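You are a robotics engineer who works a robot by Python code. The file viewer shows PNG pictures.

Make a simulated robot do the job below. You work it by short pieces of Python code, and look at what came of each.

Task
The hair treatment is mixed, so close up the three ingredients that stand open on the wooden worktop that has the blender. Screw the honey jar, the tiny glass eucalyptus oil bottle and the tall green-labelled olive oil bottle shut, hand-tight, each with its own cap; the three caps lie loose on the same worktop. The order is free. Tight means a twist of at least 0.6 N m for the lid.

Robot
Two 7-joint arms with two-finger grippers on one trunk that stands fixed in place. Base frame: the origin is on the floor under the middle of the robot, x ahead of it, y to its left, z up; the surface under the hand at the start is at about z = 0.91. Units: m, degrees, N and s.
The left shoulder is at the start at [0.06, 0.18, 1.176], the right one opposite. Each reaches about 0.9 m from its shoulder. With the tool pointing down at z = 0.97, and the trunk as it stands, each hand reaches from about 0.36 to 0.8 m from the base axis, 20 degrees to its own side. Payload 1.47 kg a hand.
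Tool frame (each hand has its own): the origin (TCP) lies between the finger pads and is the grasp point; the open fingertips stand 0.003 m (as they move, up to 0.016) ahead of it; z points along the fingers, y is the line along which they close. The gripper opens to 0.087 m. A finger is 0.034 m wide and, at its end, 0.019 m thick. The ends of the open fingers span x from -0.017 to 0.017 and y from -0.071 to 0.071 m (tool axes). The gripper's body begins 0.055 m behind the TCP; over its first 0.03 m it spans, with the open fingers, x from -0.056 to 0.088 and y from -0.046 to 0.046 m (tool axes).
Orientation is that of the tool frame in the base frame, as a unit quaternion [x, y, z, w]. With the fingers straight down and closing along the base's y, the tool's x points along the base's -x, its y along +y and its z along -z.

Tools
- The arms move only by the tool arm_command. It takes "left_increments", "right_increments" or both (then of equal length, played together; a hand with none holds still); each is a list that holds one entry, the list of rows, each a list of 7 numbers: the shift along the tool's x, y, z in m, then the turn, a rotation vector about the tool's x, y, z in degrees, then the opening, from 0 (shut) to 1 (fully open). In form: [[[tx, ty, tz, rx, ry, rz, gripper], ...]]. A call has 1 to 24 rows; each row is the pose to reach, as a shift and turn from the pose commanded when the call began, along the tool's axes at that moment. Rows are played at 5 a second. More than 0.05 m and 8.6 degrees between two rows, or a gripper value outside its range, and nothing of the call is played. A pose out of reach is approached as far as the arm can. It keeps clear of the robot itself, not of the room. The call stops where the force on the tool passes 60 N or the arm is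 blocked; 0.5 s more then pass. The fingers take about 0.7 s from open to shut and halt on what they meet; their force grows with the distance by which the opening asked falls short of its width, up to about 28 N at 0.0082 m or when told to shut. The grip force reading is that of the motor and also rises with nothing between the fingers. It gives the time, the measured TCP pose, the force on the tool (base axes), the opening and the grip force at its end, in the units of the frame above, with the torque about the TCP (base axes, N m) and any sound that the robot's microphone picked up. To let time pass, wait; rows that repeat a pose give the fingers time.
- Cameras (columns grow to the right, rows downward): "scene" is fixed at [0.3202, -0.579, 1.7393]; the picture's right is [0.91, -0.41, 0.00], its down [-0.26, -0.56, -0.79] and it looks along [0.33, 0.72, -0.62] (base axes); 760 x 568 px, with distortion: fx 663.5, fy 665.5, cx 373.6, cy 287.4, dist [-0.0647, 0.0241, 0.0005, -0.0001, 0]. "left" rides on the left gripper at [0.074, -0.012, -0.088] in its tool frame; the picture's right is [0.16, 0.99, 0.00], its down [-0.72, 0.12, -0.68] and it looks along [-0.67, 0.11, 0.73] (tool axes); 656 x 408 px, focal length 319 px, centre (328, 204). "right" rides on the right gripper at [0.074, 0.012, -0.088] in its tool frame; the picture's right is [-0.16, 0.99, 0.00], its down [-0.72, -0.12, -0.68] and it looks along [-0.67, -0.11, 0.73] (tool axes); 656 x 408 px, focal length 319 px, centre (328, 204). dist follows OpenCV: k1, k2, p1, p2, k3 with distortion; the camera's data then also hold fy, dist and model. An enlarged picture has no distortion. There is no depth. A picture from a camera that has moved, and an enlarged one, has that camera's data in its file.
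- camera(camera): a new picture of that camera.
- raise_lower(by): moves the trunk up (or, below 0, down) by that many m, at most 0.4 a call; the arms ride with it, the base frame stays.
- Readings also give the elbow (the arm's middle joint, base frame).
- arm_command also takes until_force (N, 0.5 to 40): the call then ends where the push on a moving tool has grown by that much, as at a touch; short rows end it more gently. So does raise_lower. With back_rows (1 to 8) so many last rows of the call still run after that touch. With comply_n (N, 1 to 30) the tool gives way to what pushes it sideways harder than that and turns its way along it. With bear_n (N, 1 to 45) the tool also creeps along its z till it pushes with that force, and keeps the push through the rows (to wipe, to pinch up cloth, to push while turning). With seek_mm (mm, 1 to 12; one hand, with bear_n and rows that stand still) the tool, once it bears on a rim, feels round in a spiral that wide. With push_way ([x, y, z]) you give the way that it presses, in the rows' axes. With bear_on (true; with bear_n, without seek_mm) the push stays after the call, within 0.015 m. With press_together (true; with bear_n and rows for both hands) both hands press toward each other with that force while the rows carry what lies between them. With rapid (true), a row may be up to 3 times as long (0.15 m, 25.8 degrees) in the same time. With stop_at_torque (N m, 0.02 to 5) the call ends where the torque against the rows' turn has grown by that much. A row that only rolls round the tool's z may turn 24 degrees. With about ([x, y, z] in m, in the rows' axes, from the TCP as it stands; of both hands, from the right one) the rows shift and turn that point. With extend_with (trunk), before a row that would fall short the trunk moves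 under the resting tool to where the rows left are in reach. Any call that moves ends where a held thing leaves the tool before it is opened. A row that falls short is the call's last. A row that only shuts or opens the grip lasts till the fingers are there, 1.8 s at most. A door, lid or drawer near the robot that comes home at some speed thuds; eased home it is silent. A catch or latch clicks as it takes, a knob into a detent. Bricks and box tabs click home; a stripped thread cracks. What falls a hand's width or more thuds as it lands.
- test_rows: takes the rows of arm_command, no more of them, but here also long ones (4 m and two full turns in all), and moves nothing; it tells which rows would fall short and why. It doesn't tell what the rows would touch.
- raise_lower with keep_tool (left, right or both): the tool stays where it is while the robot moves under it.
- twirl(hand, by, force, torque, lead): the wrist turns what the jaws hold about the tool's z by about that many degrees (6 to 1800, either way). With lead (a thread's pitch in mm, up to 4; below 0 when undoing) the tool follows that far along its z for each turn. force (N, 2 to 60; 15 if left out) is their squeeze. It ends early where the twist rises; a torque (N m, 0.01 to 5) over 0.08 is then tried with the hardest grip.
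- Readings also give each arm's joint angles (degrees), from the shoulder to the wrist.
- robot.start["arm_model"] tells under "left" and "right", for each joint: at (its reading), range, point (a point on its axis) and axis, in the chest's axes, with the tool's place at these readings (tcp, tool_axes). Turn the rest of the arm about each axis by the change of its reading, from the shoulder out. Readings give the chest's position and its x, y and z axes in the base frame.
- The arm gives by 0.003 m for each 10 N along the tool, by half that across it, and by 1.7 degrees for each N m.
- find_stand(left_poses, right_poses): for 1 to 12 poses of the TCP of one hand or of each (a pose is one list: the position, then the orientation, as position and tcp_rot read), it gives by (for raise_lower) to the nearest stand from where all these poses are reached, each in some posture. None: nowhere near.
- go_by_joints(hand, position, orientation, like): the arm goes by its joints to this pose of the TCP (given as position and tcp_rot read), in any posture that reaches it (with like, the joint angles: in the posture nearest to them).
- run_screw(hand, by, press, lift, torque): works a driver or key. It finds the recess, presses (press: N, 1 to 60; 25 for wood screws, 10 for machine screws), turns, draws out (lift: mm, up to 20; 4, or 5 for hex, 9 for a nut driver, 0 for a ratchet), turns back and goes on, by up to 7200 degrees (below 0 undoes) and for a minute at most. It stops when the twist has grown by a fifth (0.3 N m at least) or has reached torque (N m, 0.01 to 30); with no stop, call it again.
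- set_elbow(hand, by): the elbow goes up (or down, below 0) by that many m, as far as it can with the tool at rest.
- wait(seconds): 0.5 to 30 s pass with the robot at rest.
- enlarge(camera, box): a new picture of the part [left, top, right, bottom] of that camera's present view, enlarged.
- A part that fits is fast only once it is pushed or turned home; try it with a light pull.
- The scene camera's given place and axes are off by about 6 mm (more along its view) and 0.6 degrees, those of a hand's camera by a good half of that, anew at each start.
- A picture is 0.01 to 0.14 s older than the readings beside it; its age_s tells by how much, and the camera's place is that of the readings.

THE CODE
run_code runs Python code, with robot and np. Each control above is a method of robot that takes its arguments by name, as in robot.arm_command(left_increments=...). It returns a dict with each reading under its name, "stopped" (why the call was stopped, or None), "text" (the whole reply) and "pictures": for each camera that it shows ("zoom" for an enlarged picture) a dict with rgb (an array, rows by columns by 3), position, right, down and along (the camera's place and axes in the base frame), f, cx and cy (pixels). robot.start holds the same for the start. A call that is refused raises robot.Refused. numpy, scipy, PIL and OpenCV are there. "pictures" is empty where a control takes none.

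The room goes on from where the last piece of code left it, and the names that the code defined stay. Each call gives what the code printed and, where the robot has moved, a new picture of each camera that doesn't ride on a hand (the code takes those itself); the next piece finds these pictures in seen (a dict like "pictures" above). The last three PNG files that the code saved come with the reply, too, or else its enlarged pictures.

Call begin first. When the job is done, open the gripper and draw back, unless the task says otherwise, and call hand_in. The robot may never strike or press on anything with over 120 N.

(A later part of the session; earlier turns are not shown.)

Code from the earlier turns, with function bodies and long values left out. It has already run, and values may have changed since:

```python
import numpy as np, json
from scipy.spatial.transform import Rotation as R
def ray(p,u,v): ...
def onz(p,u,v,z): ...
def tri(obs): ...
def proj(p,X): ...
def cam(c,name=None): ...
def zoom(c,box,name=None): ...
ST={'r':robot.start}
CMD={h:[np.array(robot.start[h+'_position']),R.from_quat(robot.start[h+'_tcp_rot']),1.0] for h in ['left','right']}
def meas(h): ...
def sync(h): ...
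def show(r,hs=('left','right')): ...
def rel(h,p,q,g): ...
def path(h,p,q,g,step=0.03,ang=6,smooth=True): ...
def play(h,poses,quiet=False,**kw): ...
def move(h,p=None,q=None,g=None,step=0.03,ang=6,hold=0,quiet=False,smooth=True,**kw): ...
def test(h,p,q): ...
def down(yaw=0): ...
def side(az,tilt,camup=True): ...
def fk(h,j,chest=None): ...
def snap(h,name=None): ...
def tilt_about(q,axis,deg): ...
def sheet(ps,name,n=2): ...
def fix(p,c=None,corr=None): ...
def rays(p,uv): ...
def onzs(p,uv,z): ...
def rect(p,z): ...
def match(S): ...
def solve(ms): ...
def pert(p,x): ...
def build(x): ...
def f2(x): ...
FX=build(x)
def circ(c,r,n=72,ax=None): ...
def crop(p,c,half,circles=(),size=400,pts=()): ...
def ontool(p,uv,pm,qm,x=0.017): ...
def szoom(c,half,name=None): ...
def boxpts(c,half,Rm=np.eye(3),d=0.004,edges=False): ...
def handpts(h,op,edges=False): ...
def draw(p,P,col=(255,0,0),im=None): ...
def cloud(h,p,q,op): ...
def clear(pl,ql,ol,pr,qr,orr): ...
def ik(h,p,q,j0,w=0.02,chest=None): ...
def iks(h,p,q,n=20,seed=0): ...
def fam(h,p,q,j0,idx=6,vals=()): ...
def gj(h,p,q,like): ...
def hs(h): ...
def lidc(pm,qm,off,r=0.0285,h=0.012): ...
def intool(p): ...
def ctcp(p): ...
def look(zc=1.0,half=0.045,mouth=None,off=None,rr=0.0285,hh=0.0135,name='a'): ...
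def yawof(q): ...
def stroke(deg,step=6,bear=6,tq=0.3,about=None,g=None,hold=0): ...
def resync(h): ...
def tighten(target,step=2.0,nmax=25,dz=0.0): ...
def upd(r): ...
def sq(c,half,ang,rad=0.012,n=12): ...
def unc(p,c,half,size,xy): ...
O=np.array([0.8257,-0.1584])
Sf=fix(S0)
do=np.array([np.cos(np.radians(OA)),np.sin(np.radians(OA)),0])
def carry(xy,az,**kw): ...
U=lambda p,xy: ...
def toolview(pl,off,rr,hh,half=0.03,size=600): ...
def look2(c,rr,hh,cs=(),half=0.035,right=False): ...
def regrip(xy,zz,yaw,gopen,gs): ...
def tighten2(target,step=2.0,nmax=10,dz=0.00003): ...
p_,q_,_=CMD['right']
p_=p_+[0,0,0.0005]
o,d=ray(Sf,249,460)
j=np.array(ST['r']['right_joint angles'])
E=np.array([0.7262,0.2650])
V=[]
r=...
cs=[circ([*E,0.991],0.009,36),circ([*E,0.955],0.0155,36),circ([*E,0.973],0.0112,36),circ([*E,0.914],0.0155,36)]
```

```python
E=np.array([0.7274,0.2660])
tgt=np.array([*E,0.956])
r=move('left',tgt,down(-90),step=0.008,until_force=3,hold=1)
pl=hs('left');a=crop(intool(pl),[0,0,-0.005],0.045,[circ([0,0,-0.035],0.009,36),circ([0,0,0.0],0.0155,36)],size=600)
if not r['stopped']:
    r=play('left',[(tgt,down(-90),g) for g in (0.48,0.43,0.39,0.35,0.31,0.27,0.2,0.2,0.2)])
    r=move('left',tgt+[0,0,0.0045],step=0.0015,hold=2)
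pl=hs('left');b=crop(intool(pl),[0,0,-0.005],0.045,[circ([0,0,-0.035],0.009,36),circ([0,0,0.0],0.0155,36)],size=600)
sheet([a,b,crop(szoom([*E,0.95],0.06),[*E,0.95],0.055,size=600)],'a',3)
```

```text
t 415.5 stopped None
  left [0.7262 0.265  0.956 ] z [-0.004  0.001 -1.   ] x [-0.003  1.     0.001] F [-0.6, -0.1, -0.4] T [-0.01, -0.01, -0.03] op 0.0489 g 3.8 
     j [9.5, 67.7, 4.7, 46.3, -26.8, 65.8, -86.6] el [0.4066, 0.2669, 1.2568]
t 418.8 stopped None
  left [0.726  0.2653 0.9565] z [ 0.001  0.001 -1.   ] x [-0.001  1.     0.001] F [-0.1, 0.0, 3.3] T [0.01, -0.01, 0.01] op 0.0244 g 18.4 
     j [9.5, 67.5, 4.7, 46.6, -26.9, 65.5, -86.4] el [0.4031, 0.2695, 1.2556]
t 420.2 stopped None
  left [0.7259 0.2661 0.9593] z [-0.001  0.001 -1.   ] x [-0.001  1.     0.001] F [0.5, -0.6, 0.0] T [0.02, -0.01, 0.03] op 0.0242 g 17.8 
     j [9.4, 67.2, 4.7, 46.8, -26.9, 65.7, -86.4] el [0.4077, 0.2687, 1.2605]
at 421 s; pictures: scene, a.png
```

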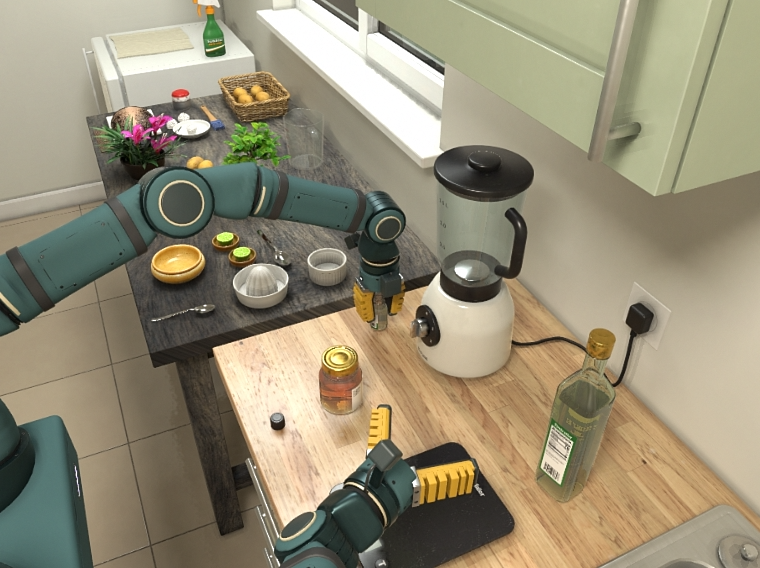

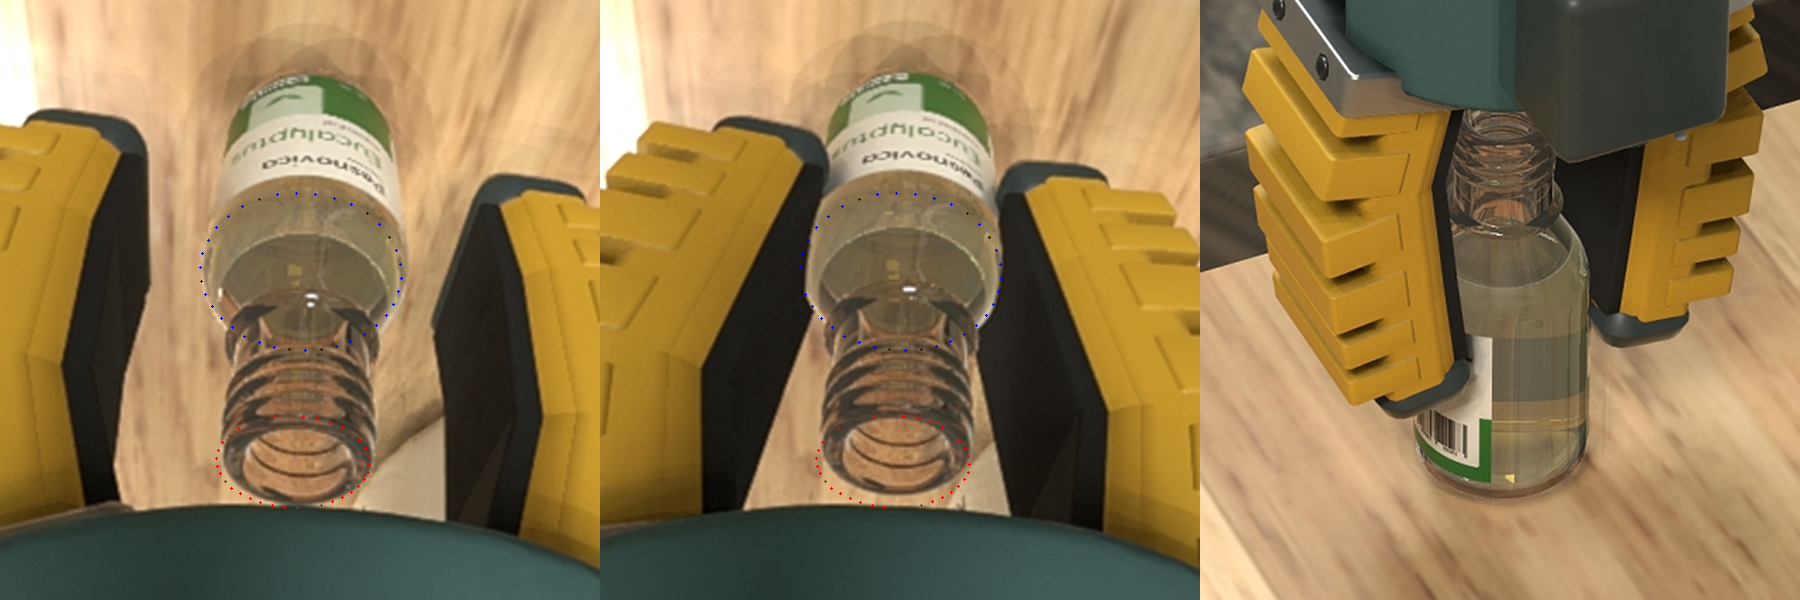

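```python
E2=np.array([0.465,0.230])
r=move('left',CMD['left'][0]+[0,0,0.002],hold=1,quiet=True);ze=CMD['left'][0][2]
for xy in ((0.60,0.255),E2):
    r=move('left',[*xy,ze],down(-90),step=0.008,hold=1)
    assert not r['stopped'] and 0.02<r['left_opening']<0.03
r=move('left',[*E2,0.950],step=0.0008,until_force=2.5)
pl=hs('left');b=crop(intool(pl),[0,0,-0.005],0.045,[circ([0,0,-0.035],0.009,36),circ([0,0,0.0],0.0155,36)],size=600)
sheet([b,crop(szoom([*E2,0.95],0.06),[*E2,0.95],0.055,size=600)],'a',2)
```

```text
t 425.2 stopped None
  left [0.5991 0.2545 0.9612] z [-0.001  0.001 -1.   ] x [-0.001  1.     0.001] F [0.1, 0.0, -0.2] T [0.0, -0.01, -0.01] op 0.0237 g 17.9 
     j [9.0, 46.3, 1.1, 90.8, -30.7, 44.1, -75.6] el [0.347, 0.2989, 1.3723]
t 429.6 stopped None
  left [0.464  0.2301 0.963 ] z [ 0.  0. -1.] x [-0.003  1.     0.   ] F [0.2, 1.2, -0.5] T [0.02, -0.02, 0.01] op 0.0237 g 18.7 
     j [2.7, 33.4, -5.9, 121.7, -38.4, 27.6, -62.7] el [0.2887, 0.2907, 1.44]
  !! stopped in row 10 (left hand): the force on the tool changed by as much as was asked; the commanded pose now lies on the row's line, as far along as the tool got err 0.0071 0.1
t 432.1 stopped stopped in row 10 (left hand): the force on the tool changed by as much as was asked; the commanded pose now lies on the row's line, as far along as the tool got
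  left [0.4648 0.2292 0.9571] z [ 0.  0. -1.] x [-0.001  1.     0.   ] F [0.9, -0.4, -0.5] T [0.02, -0.02, -0.05] op 0.0242 g 18.5 
     j [2.6, 34.2, -6.2, 121.6, -38.8, 26.9, -62.3] el [0.2944, 0.2923, 1.438]
at 433 s; pictures: scene, a.png
```

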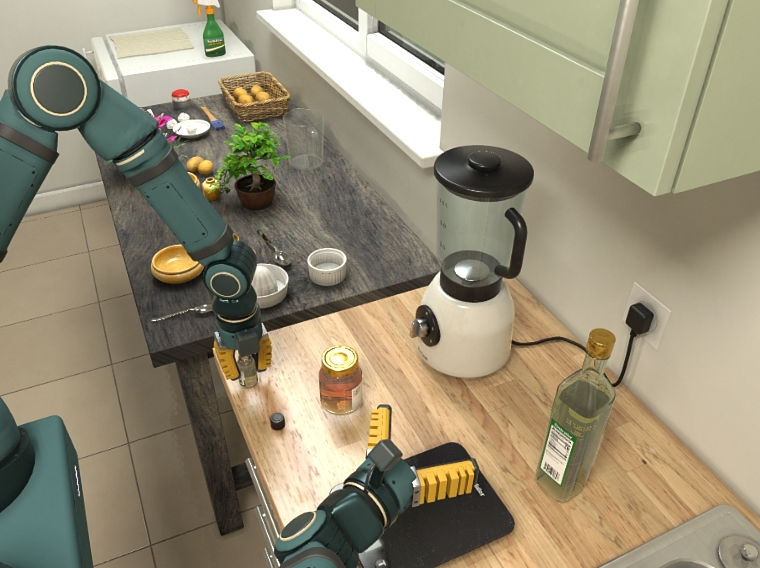

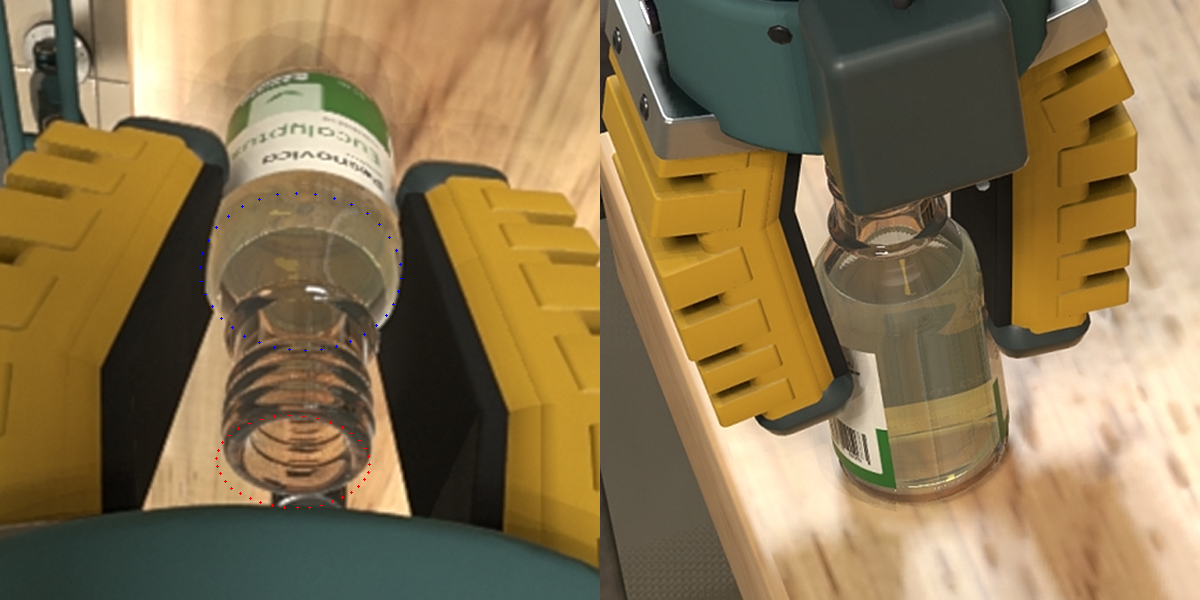

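```python
p_,q_,_=CMD['left']
play('left',[(p_,q_,g) for g in (0.25,0.29,0.33,0.37,0.42,0.48,0.55,0.55)],quiet=True)
move('left',[p_[0],p_[1],1.045],step=0.012,quiet=True,hold=1)
V=[resync('left')]
move('left',[p_[0],p_[1],1.045],down(-170),quiet=True,hold=1);V.append(resync('left'))
cs=[circ([*E2,0.991],0.009,36),circ([*E2,0.955],0.0155,36),circ([*E2,0.914],0.0155,36)]
ims=[crop(p,[*E2,0.97],0.045,cs,size=600) for p in V]
B=np.array([0.4806,0.1198])
move('left',[*B,1.045],down(-90),quiet=True)
move('left',[*B,1.045],down(0),quiet=True)
r=move('left',[*B,0.97],down(0),g=0.4,step=0.015,hold=1);pl=resync('left');print(ctcp(pl)[0])
ims.append(crop(pl,[*B,0.922],0.025,[circ([*B,0.911],0.0115,36),circ([*B,0.929],0.0112,36)],size=600))
sheet(ims,'a',3)
```

```text
t 450.6 stopped None
  left [0.4792 0.1195 0.9713] z [-0.002 -0.006 -1.   ] x [-1.     0.     0.002] F [0.1, -0.4, -0.5] T [0.0, -0.01, 0.0] op 0.036 g 4.3 
     j [-22.9, 40.5, -19.5, 118.3, -15.9, 26.6, 21.9] el [0.3105, 0.1805, 1.4482]
[0.4797 0.1202 0.9698]
at 451 s; pictures: scene, a.png
```

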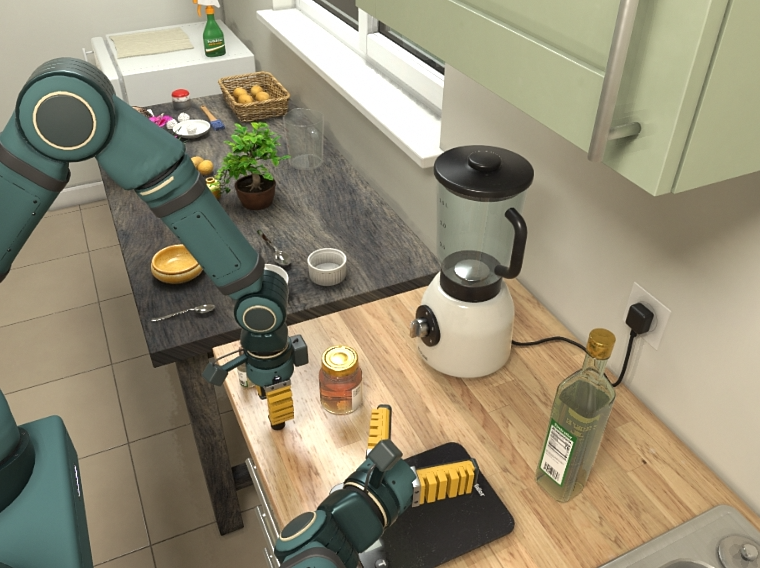

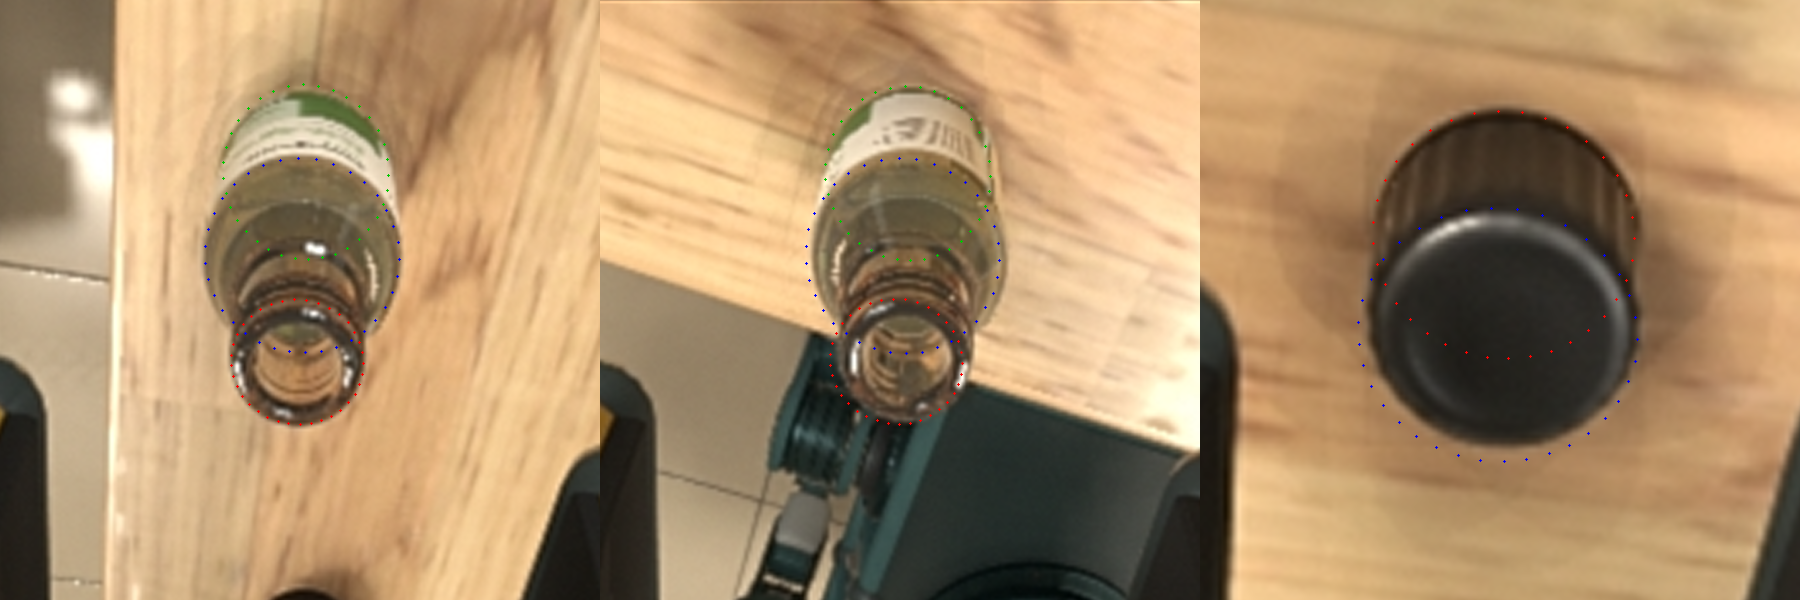

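```python
E2=np.array([0.4651,0.2296])
tgt=np.array([0.4803,0.1198,0.930])
r=move('left',tgt,down(0),step=0.008,until_force=3,hold=1)
pl=hs('left');print(ctcp(pl)[0]);a=toolview(pl,[0,0,0.019],0.0114,0.0175,half=0.025)
sheet([a],'a',1)
```

```text
t 453.4 stopped None
  left [0.4797 0.1191 0.9295] z [-0.002  0.002 -1.   ] x [-1.     0.002  0.002] F [0.5, 0.1, 0.5] T [0.01, -0.01, 0.01] op 0.036 g 3.9 
     j [-21.8, 46.4, -20.0, 117.6, -16.2, 21.3, 22.5] el [0.3323, 0.1669, 1.4206]
[0.4791 0.1195 0.9298]
at 454 s; pictures: scene, a.png
```

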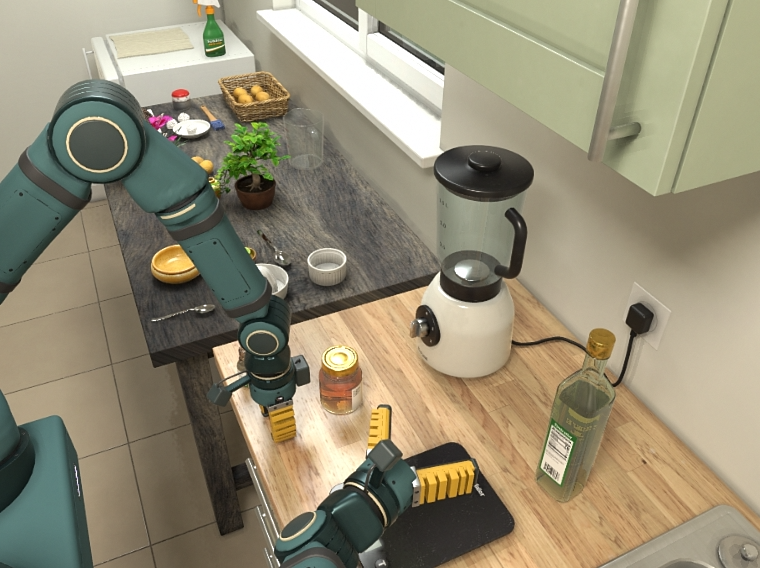

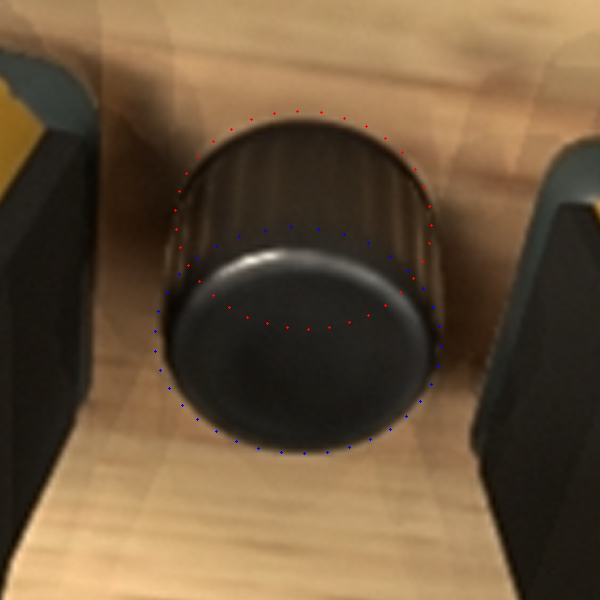

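```python
tgt=CMD['left'][0]+[0.0008,0.0002,0]
r=play('left',[(tgt,down(0),g) for g in (0.4,0.4,0.34,0.29,0.25,0.2,0.14,0.05,0.05,0.05)])
r=move('left',tgt+[0,0,0.025],step=0.008,hold=1)
pl=hs('left');a=toolview(pl,[0,0,0.0205],0.0114,0.0185,half=0.025)
assert 0.008<r['left_opening']<0.025
move('left',[0.48,0.12,1.06],step=0.02,quiet=True)
r=move('left',[0.60,0.27,1.07],down(-90),quiet=True)
AZ=32;qe=side(AZ,4);de=np.array([np.cos(np.radians(AZ)),np.sin(np.radians(AZ)),0])
j=np.array(ST['r']['right_joint angles'])
way=[(np.array([0.52,0.0,1.10]),qe),(np.array([*E2,1.08])-0.06*de,qe),(np.array([*E2,0.97])-0.06*de,qe),(np.array([*E2,0.943])-0.05*de,qe),(np.array([*E2,0.943]),qe)]
rows=[[rel('right',p,q,0.62) for p,q in way]]
print(robot.test_rows(right_increments=rows)['text'])
for p,q in way:
    j,e=ik('right',p,q,j);print(j.round(0),round(e,2),fk('right',j)[2][[3,5]].round(3).tolist())
sheet([a],'a',1)
```

```text
t 456.3 stopped None
  left [0.4801 0.1207 0.932 ] z [-0.004  0.004 -1.   ] x [-1.     0.002  0.004] F [-0.7, -0.7, 4.1] T [0.04, -0.01, -0.01] op 0.0136 g 26.0 
     j [-21.7, 46.2, -20.0, 117.4, -16.2, 21.7, 22.4] el [0.3312, 0.1686, 1.4248]
t 457.8 stopped None
  left [0.4818 0.121  0.9547] z [-0.004  0.004 -1.   ] x [-1.     0.002  0.004] F [-0.8, 0.8, -1.5] T [0.0, 0.0, -0.01] op 0.0125 g 24.7 
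     j [-22.8, 42.9, -20.0, 117.8, -16.1, 24.8, 22.2] el [0.3149, 0.1724, 1.4384]
every row is in reach
[ 36.  59.  50. 139. -16. -63. 120.] 0.0 [[0.338, -0.396, 1.279], [0.357, -0.102, 1.113]]
[  2.  83.  50. 133.  -3. -96. 109.] 0.0 [[0.425, -0.171, 1.207], [0.251, 0.096, 1.093]]
[ -3.  90.  33. 125. -13. -98. 121.] 0.0 [[0.423, -0.132, 1.166], [0.251, 0.096, 0.983]]
[ -4.  92.  30. 121. -15. -97. 124.] 0.0 [[0.421, -0.124, 1.151], [0.26, 0.101, 0.956]]
[ -5.  92.  32. 113. -13. -89. 125.] 0.0 [[0.42, -0.118, 1.156], [0.302, 0.128, 0.956]]
at 464 s; pictures: scene, a.png
```

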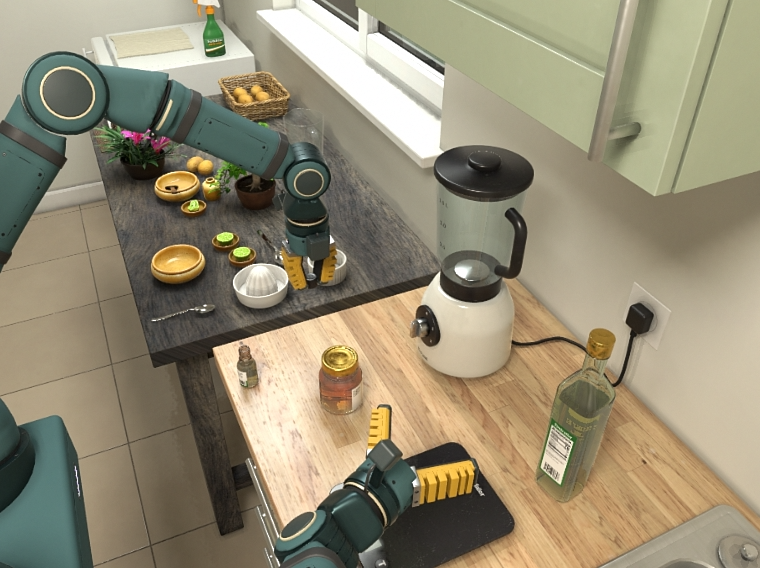

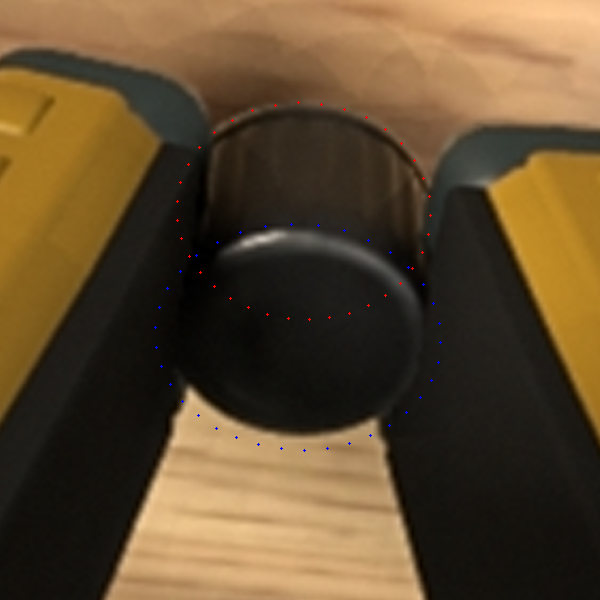

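```python
for p,q in way[:2]: r=move('right',p,q,g=0.62,quiet=True)
show(r,('right',))
r=move('right',*way[2],step=0.015,hold=1,quiet=True);resync('right')
r=move('right',*way[3],step=0.006,until_force=4,hold=1)
pr=resync('right');print(ctcp(pr)[0])
cs=[circ([*E2,0.991],0.009,36),circ([*E2,0.955],0.0155,36),circ([*E2,0.914],0.0155,36)]
sheet([crop(pr,[*E2,0.955],0.06,cs,size=700),crop(szoom([0.44,0.21,0.97],0.09),[0.44,0.21,0.97],0.09,cs,size=700)],'a',2)
```

```text
t 468.6 stopped None
  right [0.413  0.1963 1.0806] z [ 0.847  0.525 -0.077] x [0.067 0.038 0.997] F [0.2, -0.3, 0.3] T [-0.01, -0.02, 0.0] op 0.0557 g 4.3 
     j [2.0, 82.6, 50.2, 134.0, -2.6, -96.1, 109.3] el [0.4254, -0.1734, 1.2041]
t 473.4 stopped None
  right [0.4231 0.2015 0.9415] z [ 0.846  0.529 -0.073] x [0.06  0.041 0.997] F [-0.5, 0.6, -0.2] T [-0.02, 0.0, 0.0] op 0.0557 g 3.7 
     j [1.4, 95.0, 34.0, 121.5, -18.2, -94.9, 117.2] el [0.4188, -0.1454, 1.1231]
[0.4221 0.2024 0.9432]
at 474 s; pictures: scene, a.png
```

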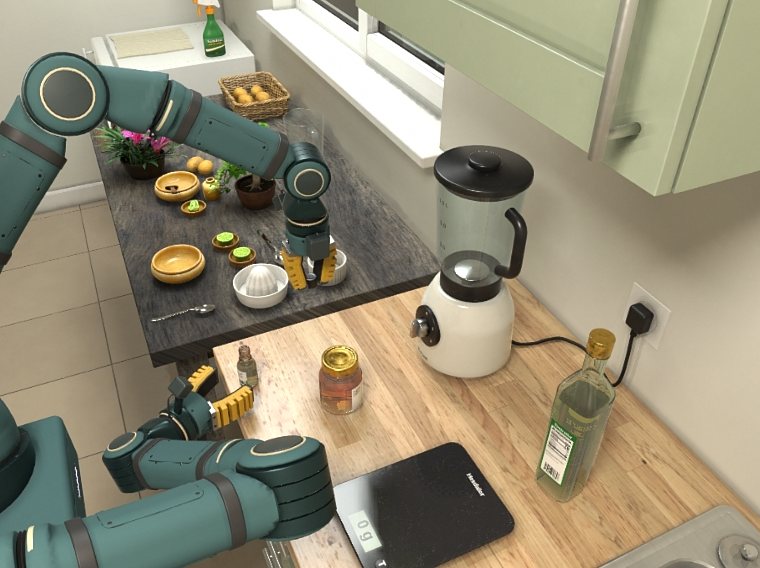

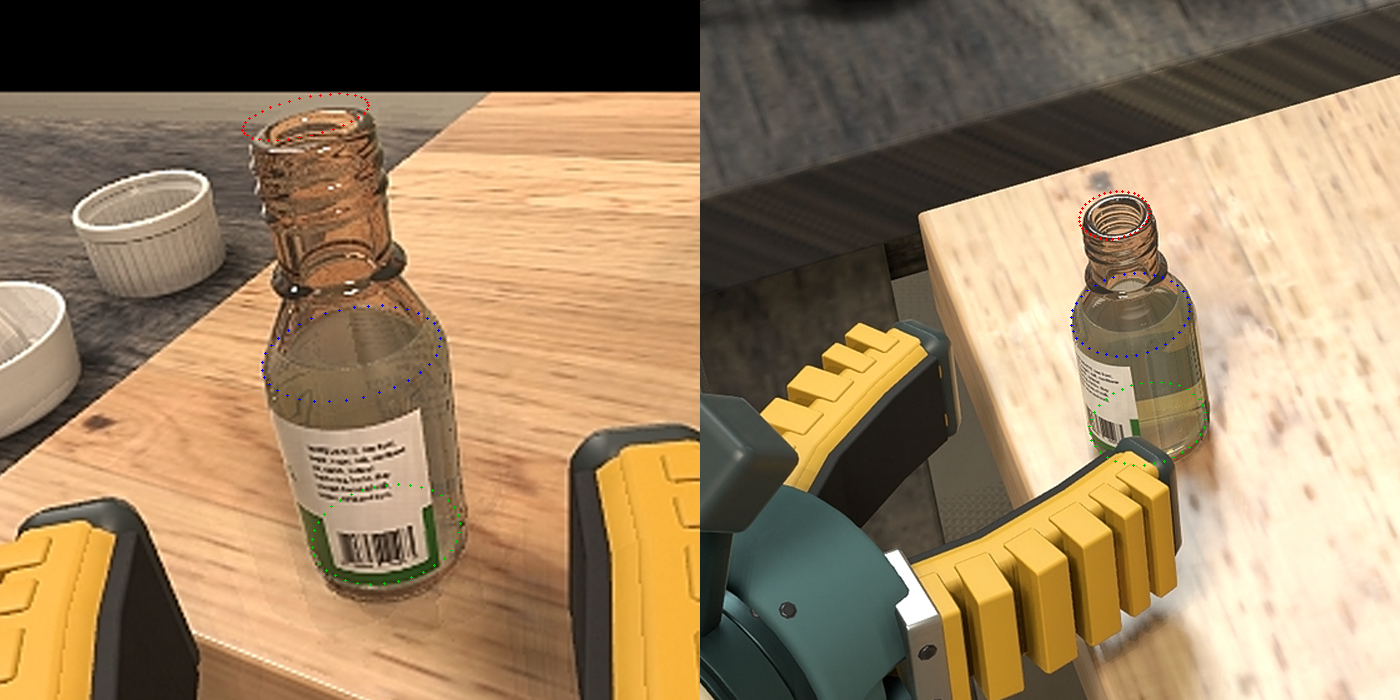

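```python
lat=np.array([de[1],-de[0],0])
tg=np.array([*E2,0.941])-0.001*de+0.0008*lat
r=move('right',tg,qe,step=0.006,until_force=3,hold=1)
pr=hs('right');a=crop(intool(pr),[0.015,0,0],0.055,[circ([0,0,0.001],0.0155,36,ax=R.from_euler('y',94,degrees=True))],size=600);print(ctcp(pr)[0])
if not r['stopped']:
    r=play('right',[(tg,qe,g) for g in (0.54,0.48,0.43,0.39,0.35,0.31,0.27,0.2,0.1,0.1,0.1)])
pr=hs('right');b=crop(intool(pr),[0.015,0,0],0.055,[circ([0,0,0.001],0.0155,36,ax=R.from_euler('y',94,degrees=True))],size=600)
sheet([a,b,crop(szoom([*E2,0.96],0.07),[*E2,0.96],0.06,cs,size=600)],'a',3)
```

```text
t 476.6 stopped None
  right [0.4648 0.2283 0.9413] z [ 0.846  0.529 -0.066] x [0.056 0.034 0.998] F [-0.2, 0.4, 0.3] T [0.0, -0.01, 0.0] op 0.0557 g 3.3 
     j [0.5, 95.1, 36.1, 113.0, -17.0, -87.2, 118.4] el [0.4168, -0.1406, 1.1257]
[0.4665 0.2298 0.9415]
t 481.1 stopped None
  right [0.4645 0.2283 0.9414] z [ 0.846  0.53  -0.064] x [0.055 0.033 0.998] F [-0.3, 0.0, -0.1] T [-0.04, 0.0, -0.02] op 0.0259 g 29.1 
     j [0.4, 95.1, 36.1, 113.0, -17.0, -87.2, 118.4] el [0.4168, -0.1406, 1.1257]
at 482 s; pictures: scene, a.png
```

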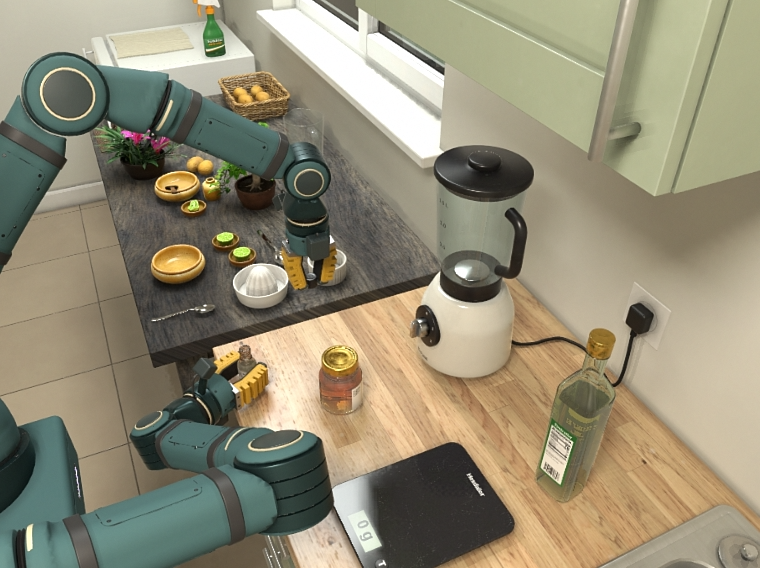

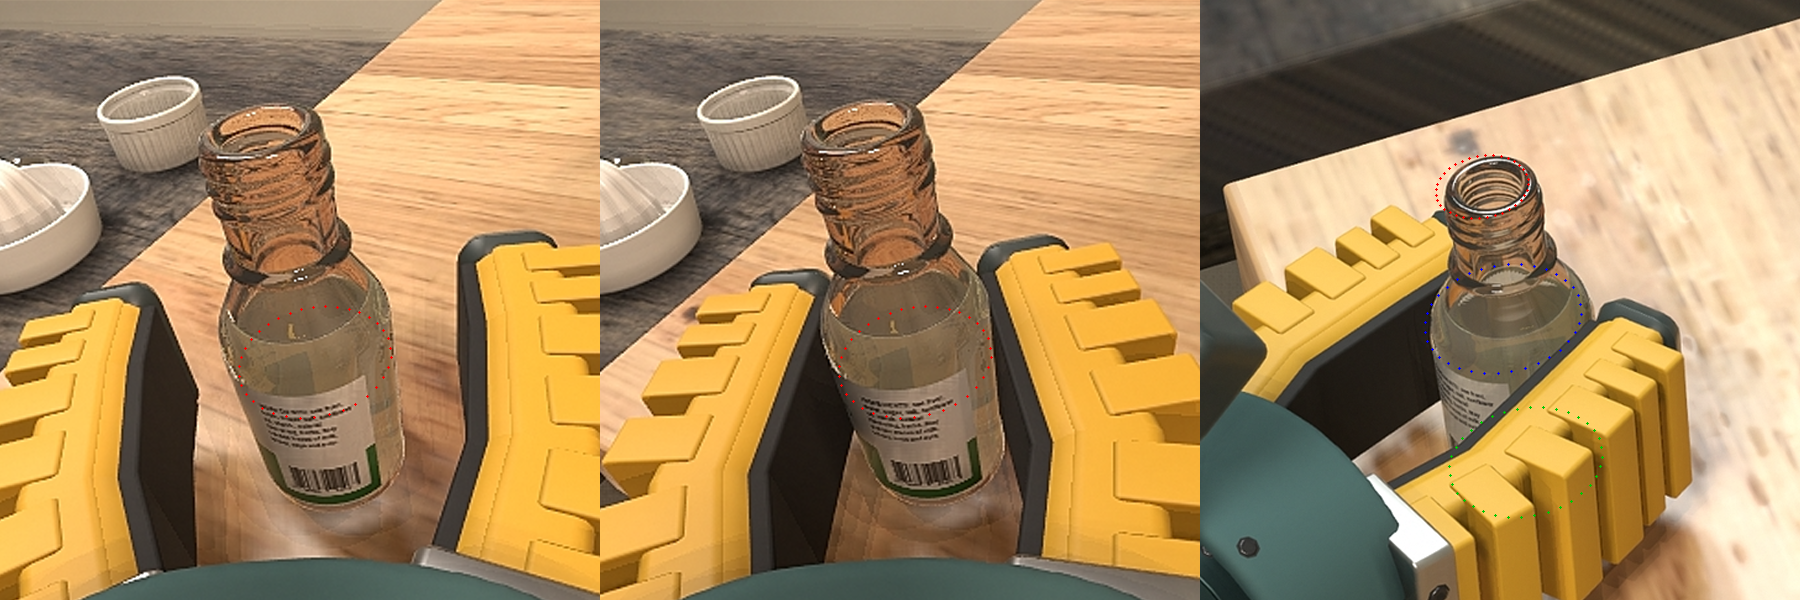

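```python
E3=np.array([0.466,0.230])
move('left',[0.50,0.25,1.075],down(-170),quiet=True)
V=[]
for yaw in (-170,-70):
    r=move('left',[*E3,1.055],down(yaw),quiet=True,hold=1,step=0.015);V.append(resync('left'));print(ctcp(V[-1])[0],V[-1]['tcp'][0])
V.append(hs('right'));V.append(szoom([*E3,1.0],0.05))
cs=[circ([*E3,0.9905],0.009,36),circ([*E3,0.9705],0.0108,36)]
sheet([crop(p,[*E3,0.985],0.025,cs,size=600) for p in V]+[toolview(V[1],[0,0,0.0205],0.0114,0.0185,half=0.025)],'a',3)
```

```text
[0.4666 0.2301 1.0545] [0.4664 0.2305 1.0556]
[0.4659 0.23   1.0552] [0.4658 0.2301 1.0551]
at 492 s; pictures: scene, a.png
```

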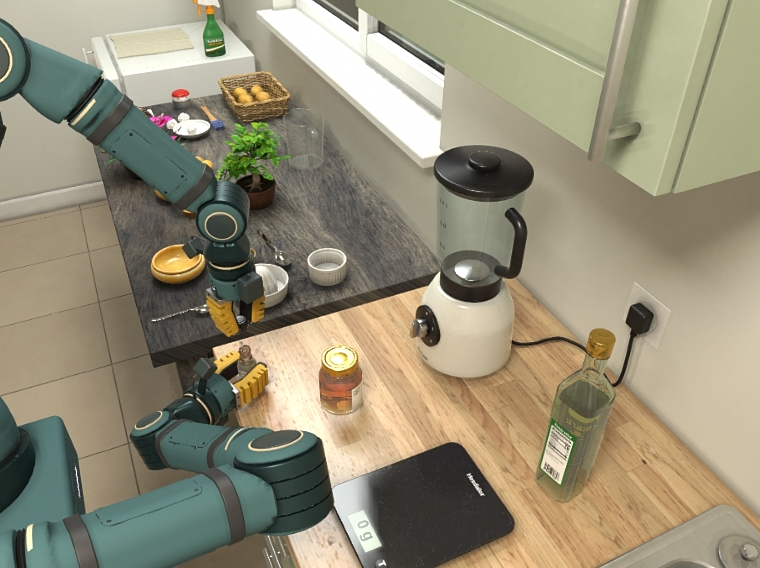

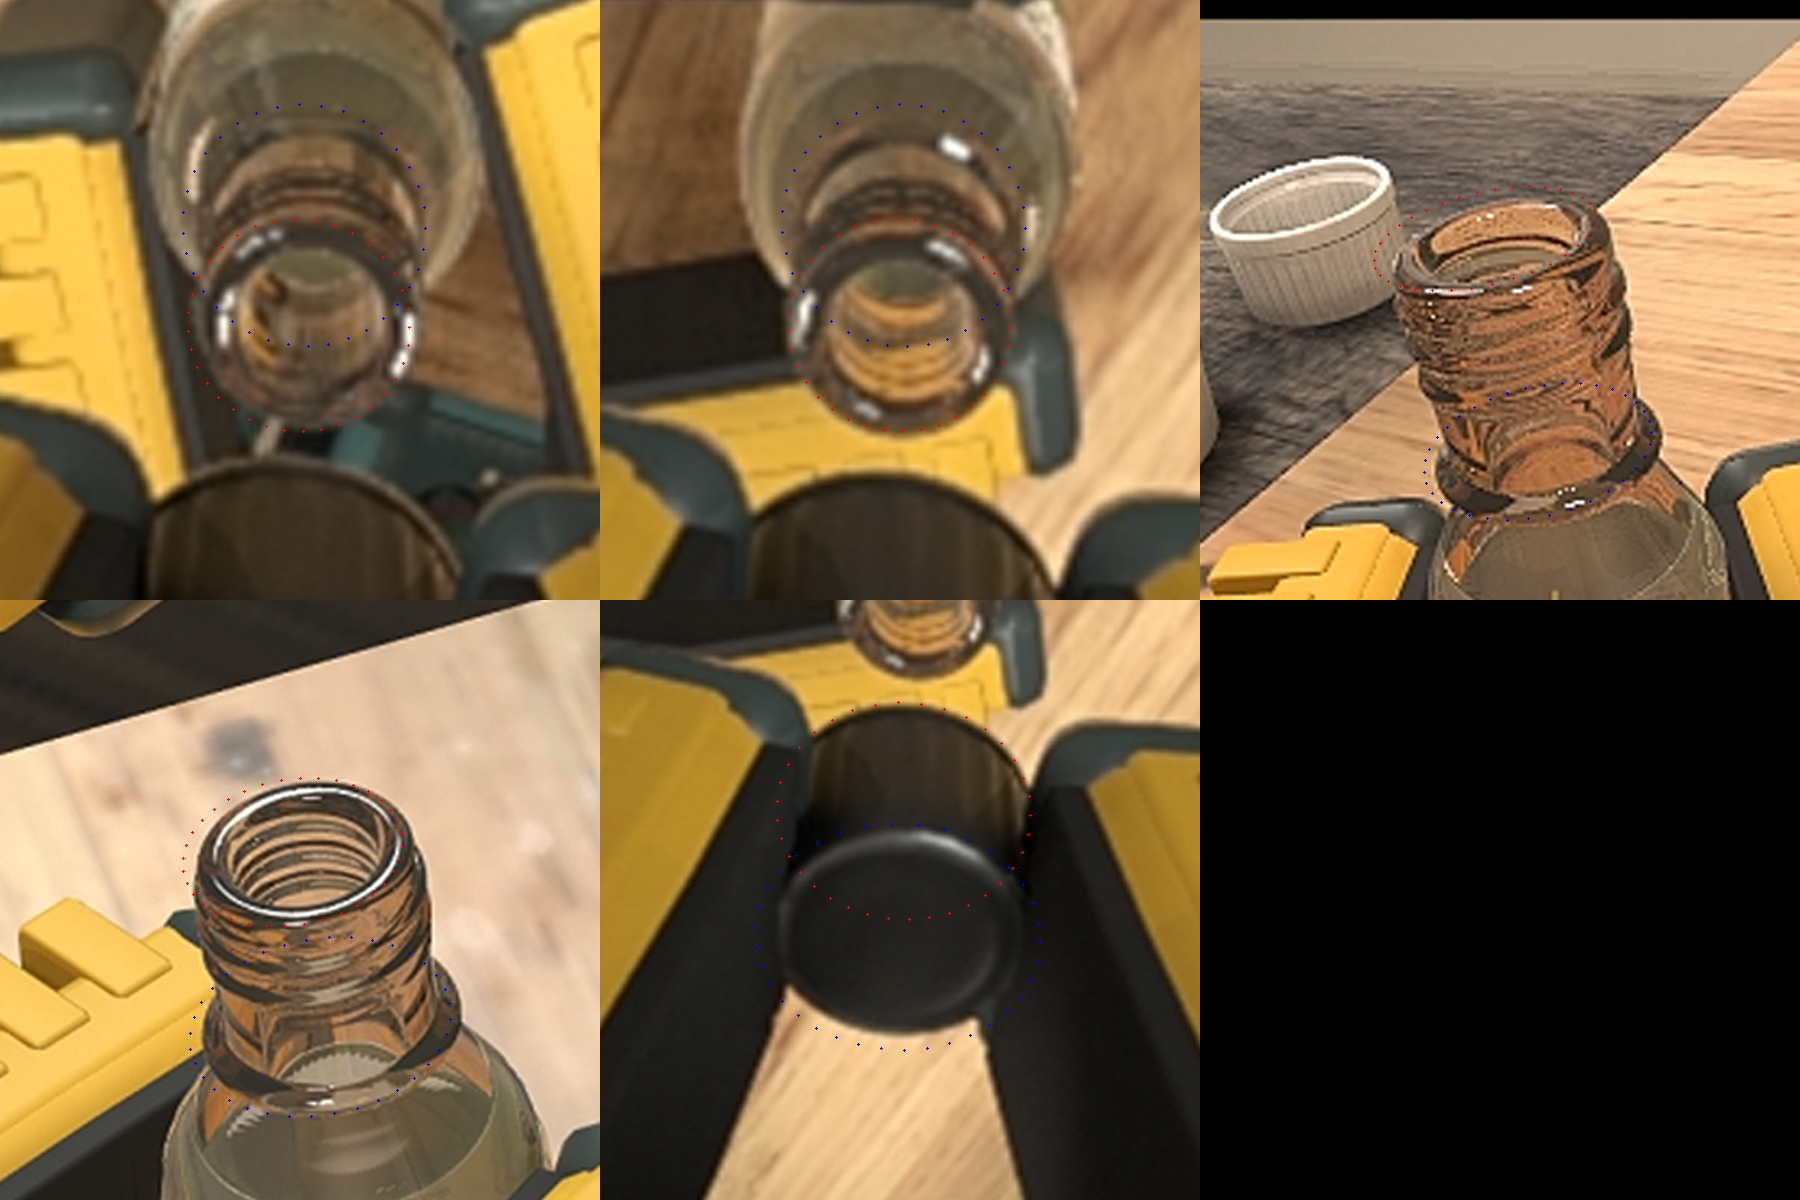

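```python
ME=np.array([0.4662,0.2293,0.9905]);OFF=np.array([0,0,0.0205])
move('left',[*ME[:2],1.055],down(20),quiet=True)
r=move('left',[*ME[:2],1.015],down(20),step=0.008,hold=2,until_force=4)
cs=[circ(ME,0.009,36),circ(ME-[0,0,0.0195],0.0105,36)]
look2(ME,0.0112,0.017,cs,half=0.028,right=True)
```

```text
t 498.6 stopped None
  left [0.4666 0.2299 1.0159] z [ 0.002  0.002 -1.   ] x [-0.94  -0.341 -0.002] F [0.0, -0.3, -0.1] T [0.01, -0.01, 0.0] op 0.012 g 23.6 
     j [-13.7, 28.1, -22.2, 121.1, -18.9, 31.7, 30.1] el [0.2603, 0.2535, 1.4764]
t 499.1 stopped None
  left [0.4666 0.2298 1.016 ] z [ 0.002  0.002 -1.   ] x [-0.94  -0.341 -0.002] F [1.3, 0.9, 0.2] T [-0.01, -0.03, -0.01] op 0.012 g 24.2 
     j [-13.7, 28.0, -22.2, 121.1, -18.9, 31.8, 30.1] el [0.2603, 0.2535, 1.4764]
  right [0.4645 0.2283 0.9414] z [ 0.846  0.53  -0.064] x [0.055 0.033 0.998] F [0.2, -0.1, 0.5] T [0.0, 0.0, 0.03] op 0.0255 g 28.8 
     j [0.5, 95.1, 36.1, 113.0, -17.0, -87.2, 118.3] el [0.4168, -0.1406, 1.1257]
cam [0.4666 0.2293 1.0152] cap bottom [0.4667 0.2293 0.9947]
at 500 s; pictures: scene, a.png
```

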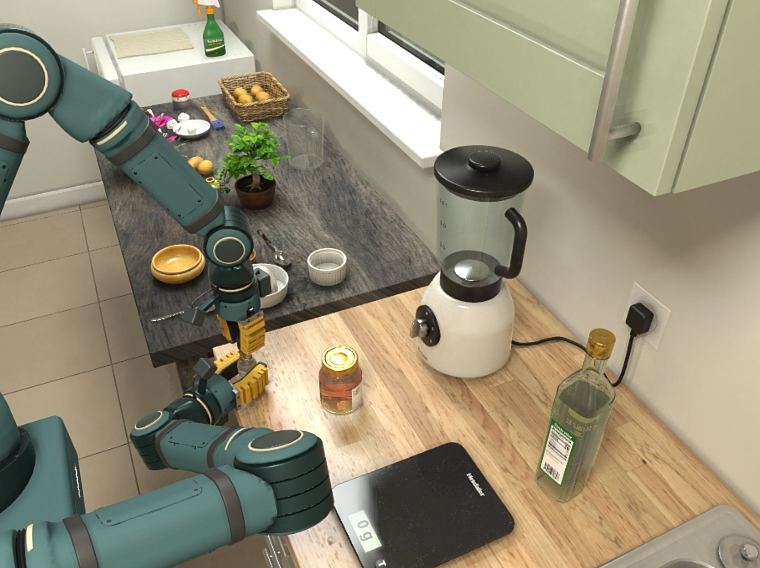

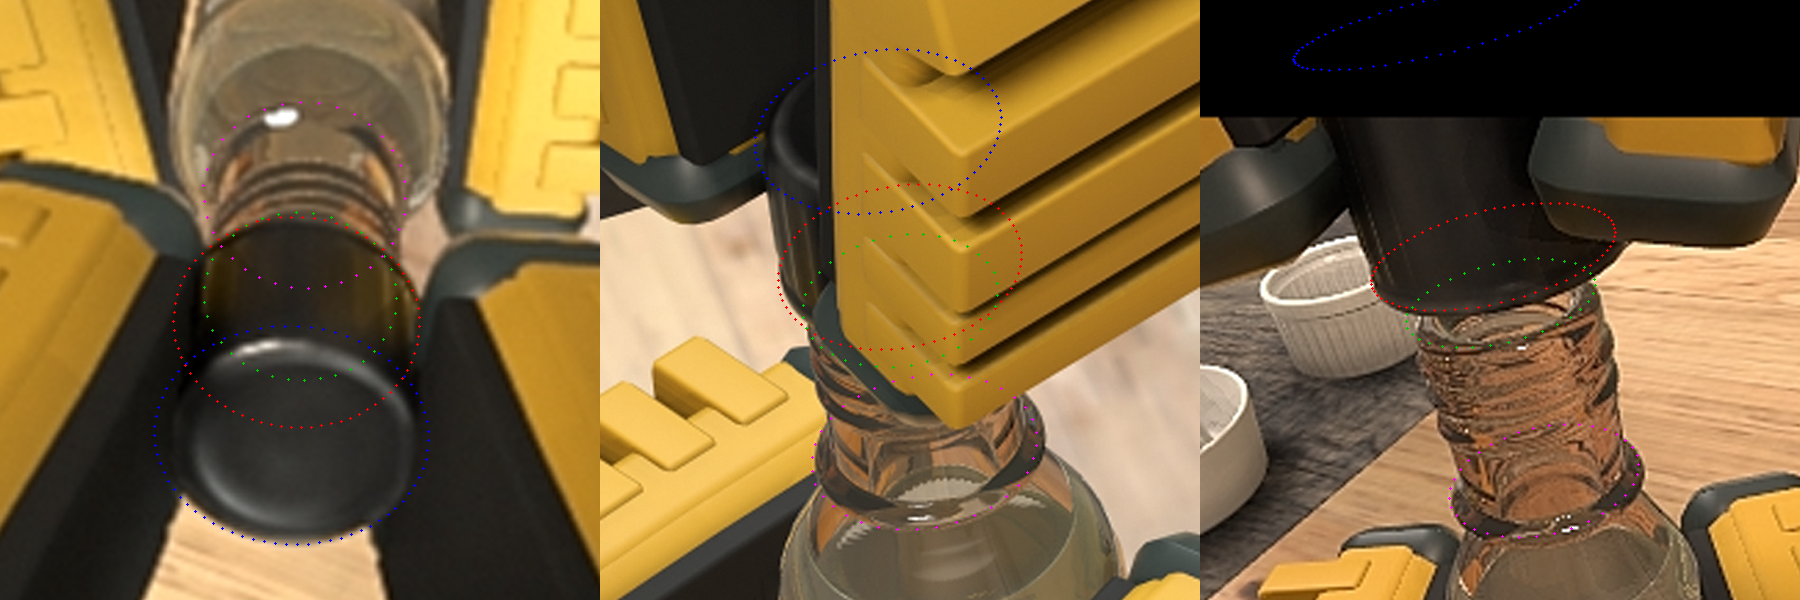

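```python
p_=CMD['left'][0]
r=move('left',[p_[0],p_[1],0.993],step=0.001,until_force=3.5)
look2(ME,0.0112,0.017,cs,half=0.028,right=True)
```

```text
!! stopped in row 19 (left hand): the force on the tool changed by as much as was asked; the commanded pose now lies on the row's line, as far along as the tool got err 0.0067 0.2
t 504.0 stopped stopped in row 19 (left hand): the force on the tool changed by as much as was asked; the commanded pose now lies on the row's line, as far along as the tool got
  left [0.4656 0.2293 0.9997] z [ 0.002  0.002 -1.   ] x [-0.94  -0.341 -0.002] F [-0.6, 1.3, 0.4] T [0.02, 0.06, 0.01] op 0.0125 g 24.9 
     j [-12.8, 30.1, -22.2, 121.3, -18.9, 29.4, 30.0] el [0.2697, 0.2498, 1.4675]
t 504.5 stopped None
  left [0.4656 0.2292 0.9997] z [ 0.002  0.002 -1.   ] x [-0.94  -0.341 -0.002] F [0.0, 1.1, 0.6] T [-0.02, 0.07, -0.01] op 0.0125 g 24.3 
     j [-12.9, 30.1, -22.2, 121.3, -18.9, 29.4, 30.0] el [0.2697, 0.2498, 1.4675]
  right [0.4645 0.2282 0.9414] z [ 0.845  0.531 -0.061] x [0.053 0.031 0.998] F [0.5, 0.9, -0.2] T [0.06, -0.04, 0.0] op 0.0255 g 28.4 
     j [0.5, 95.1, 36.1, 113.0, -17.1, -87.3, 118.4] el [0.4177, -0.1402, 1.1245]
cam [0.467  0.2286 1.0001] cap bottom [0.467  0.2287 0.9796]
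at 505 s; pictures: scene, a.png
```

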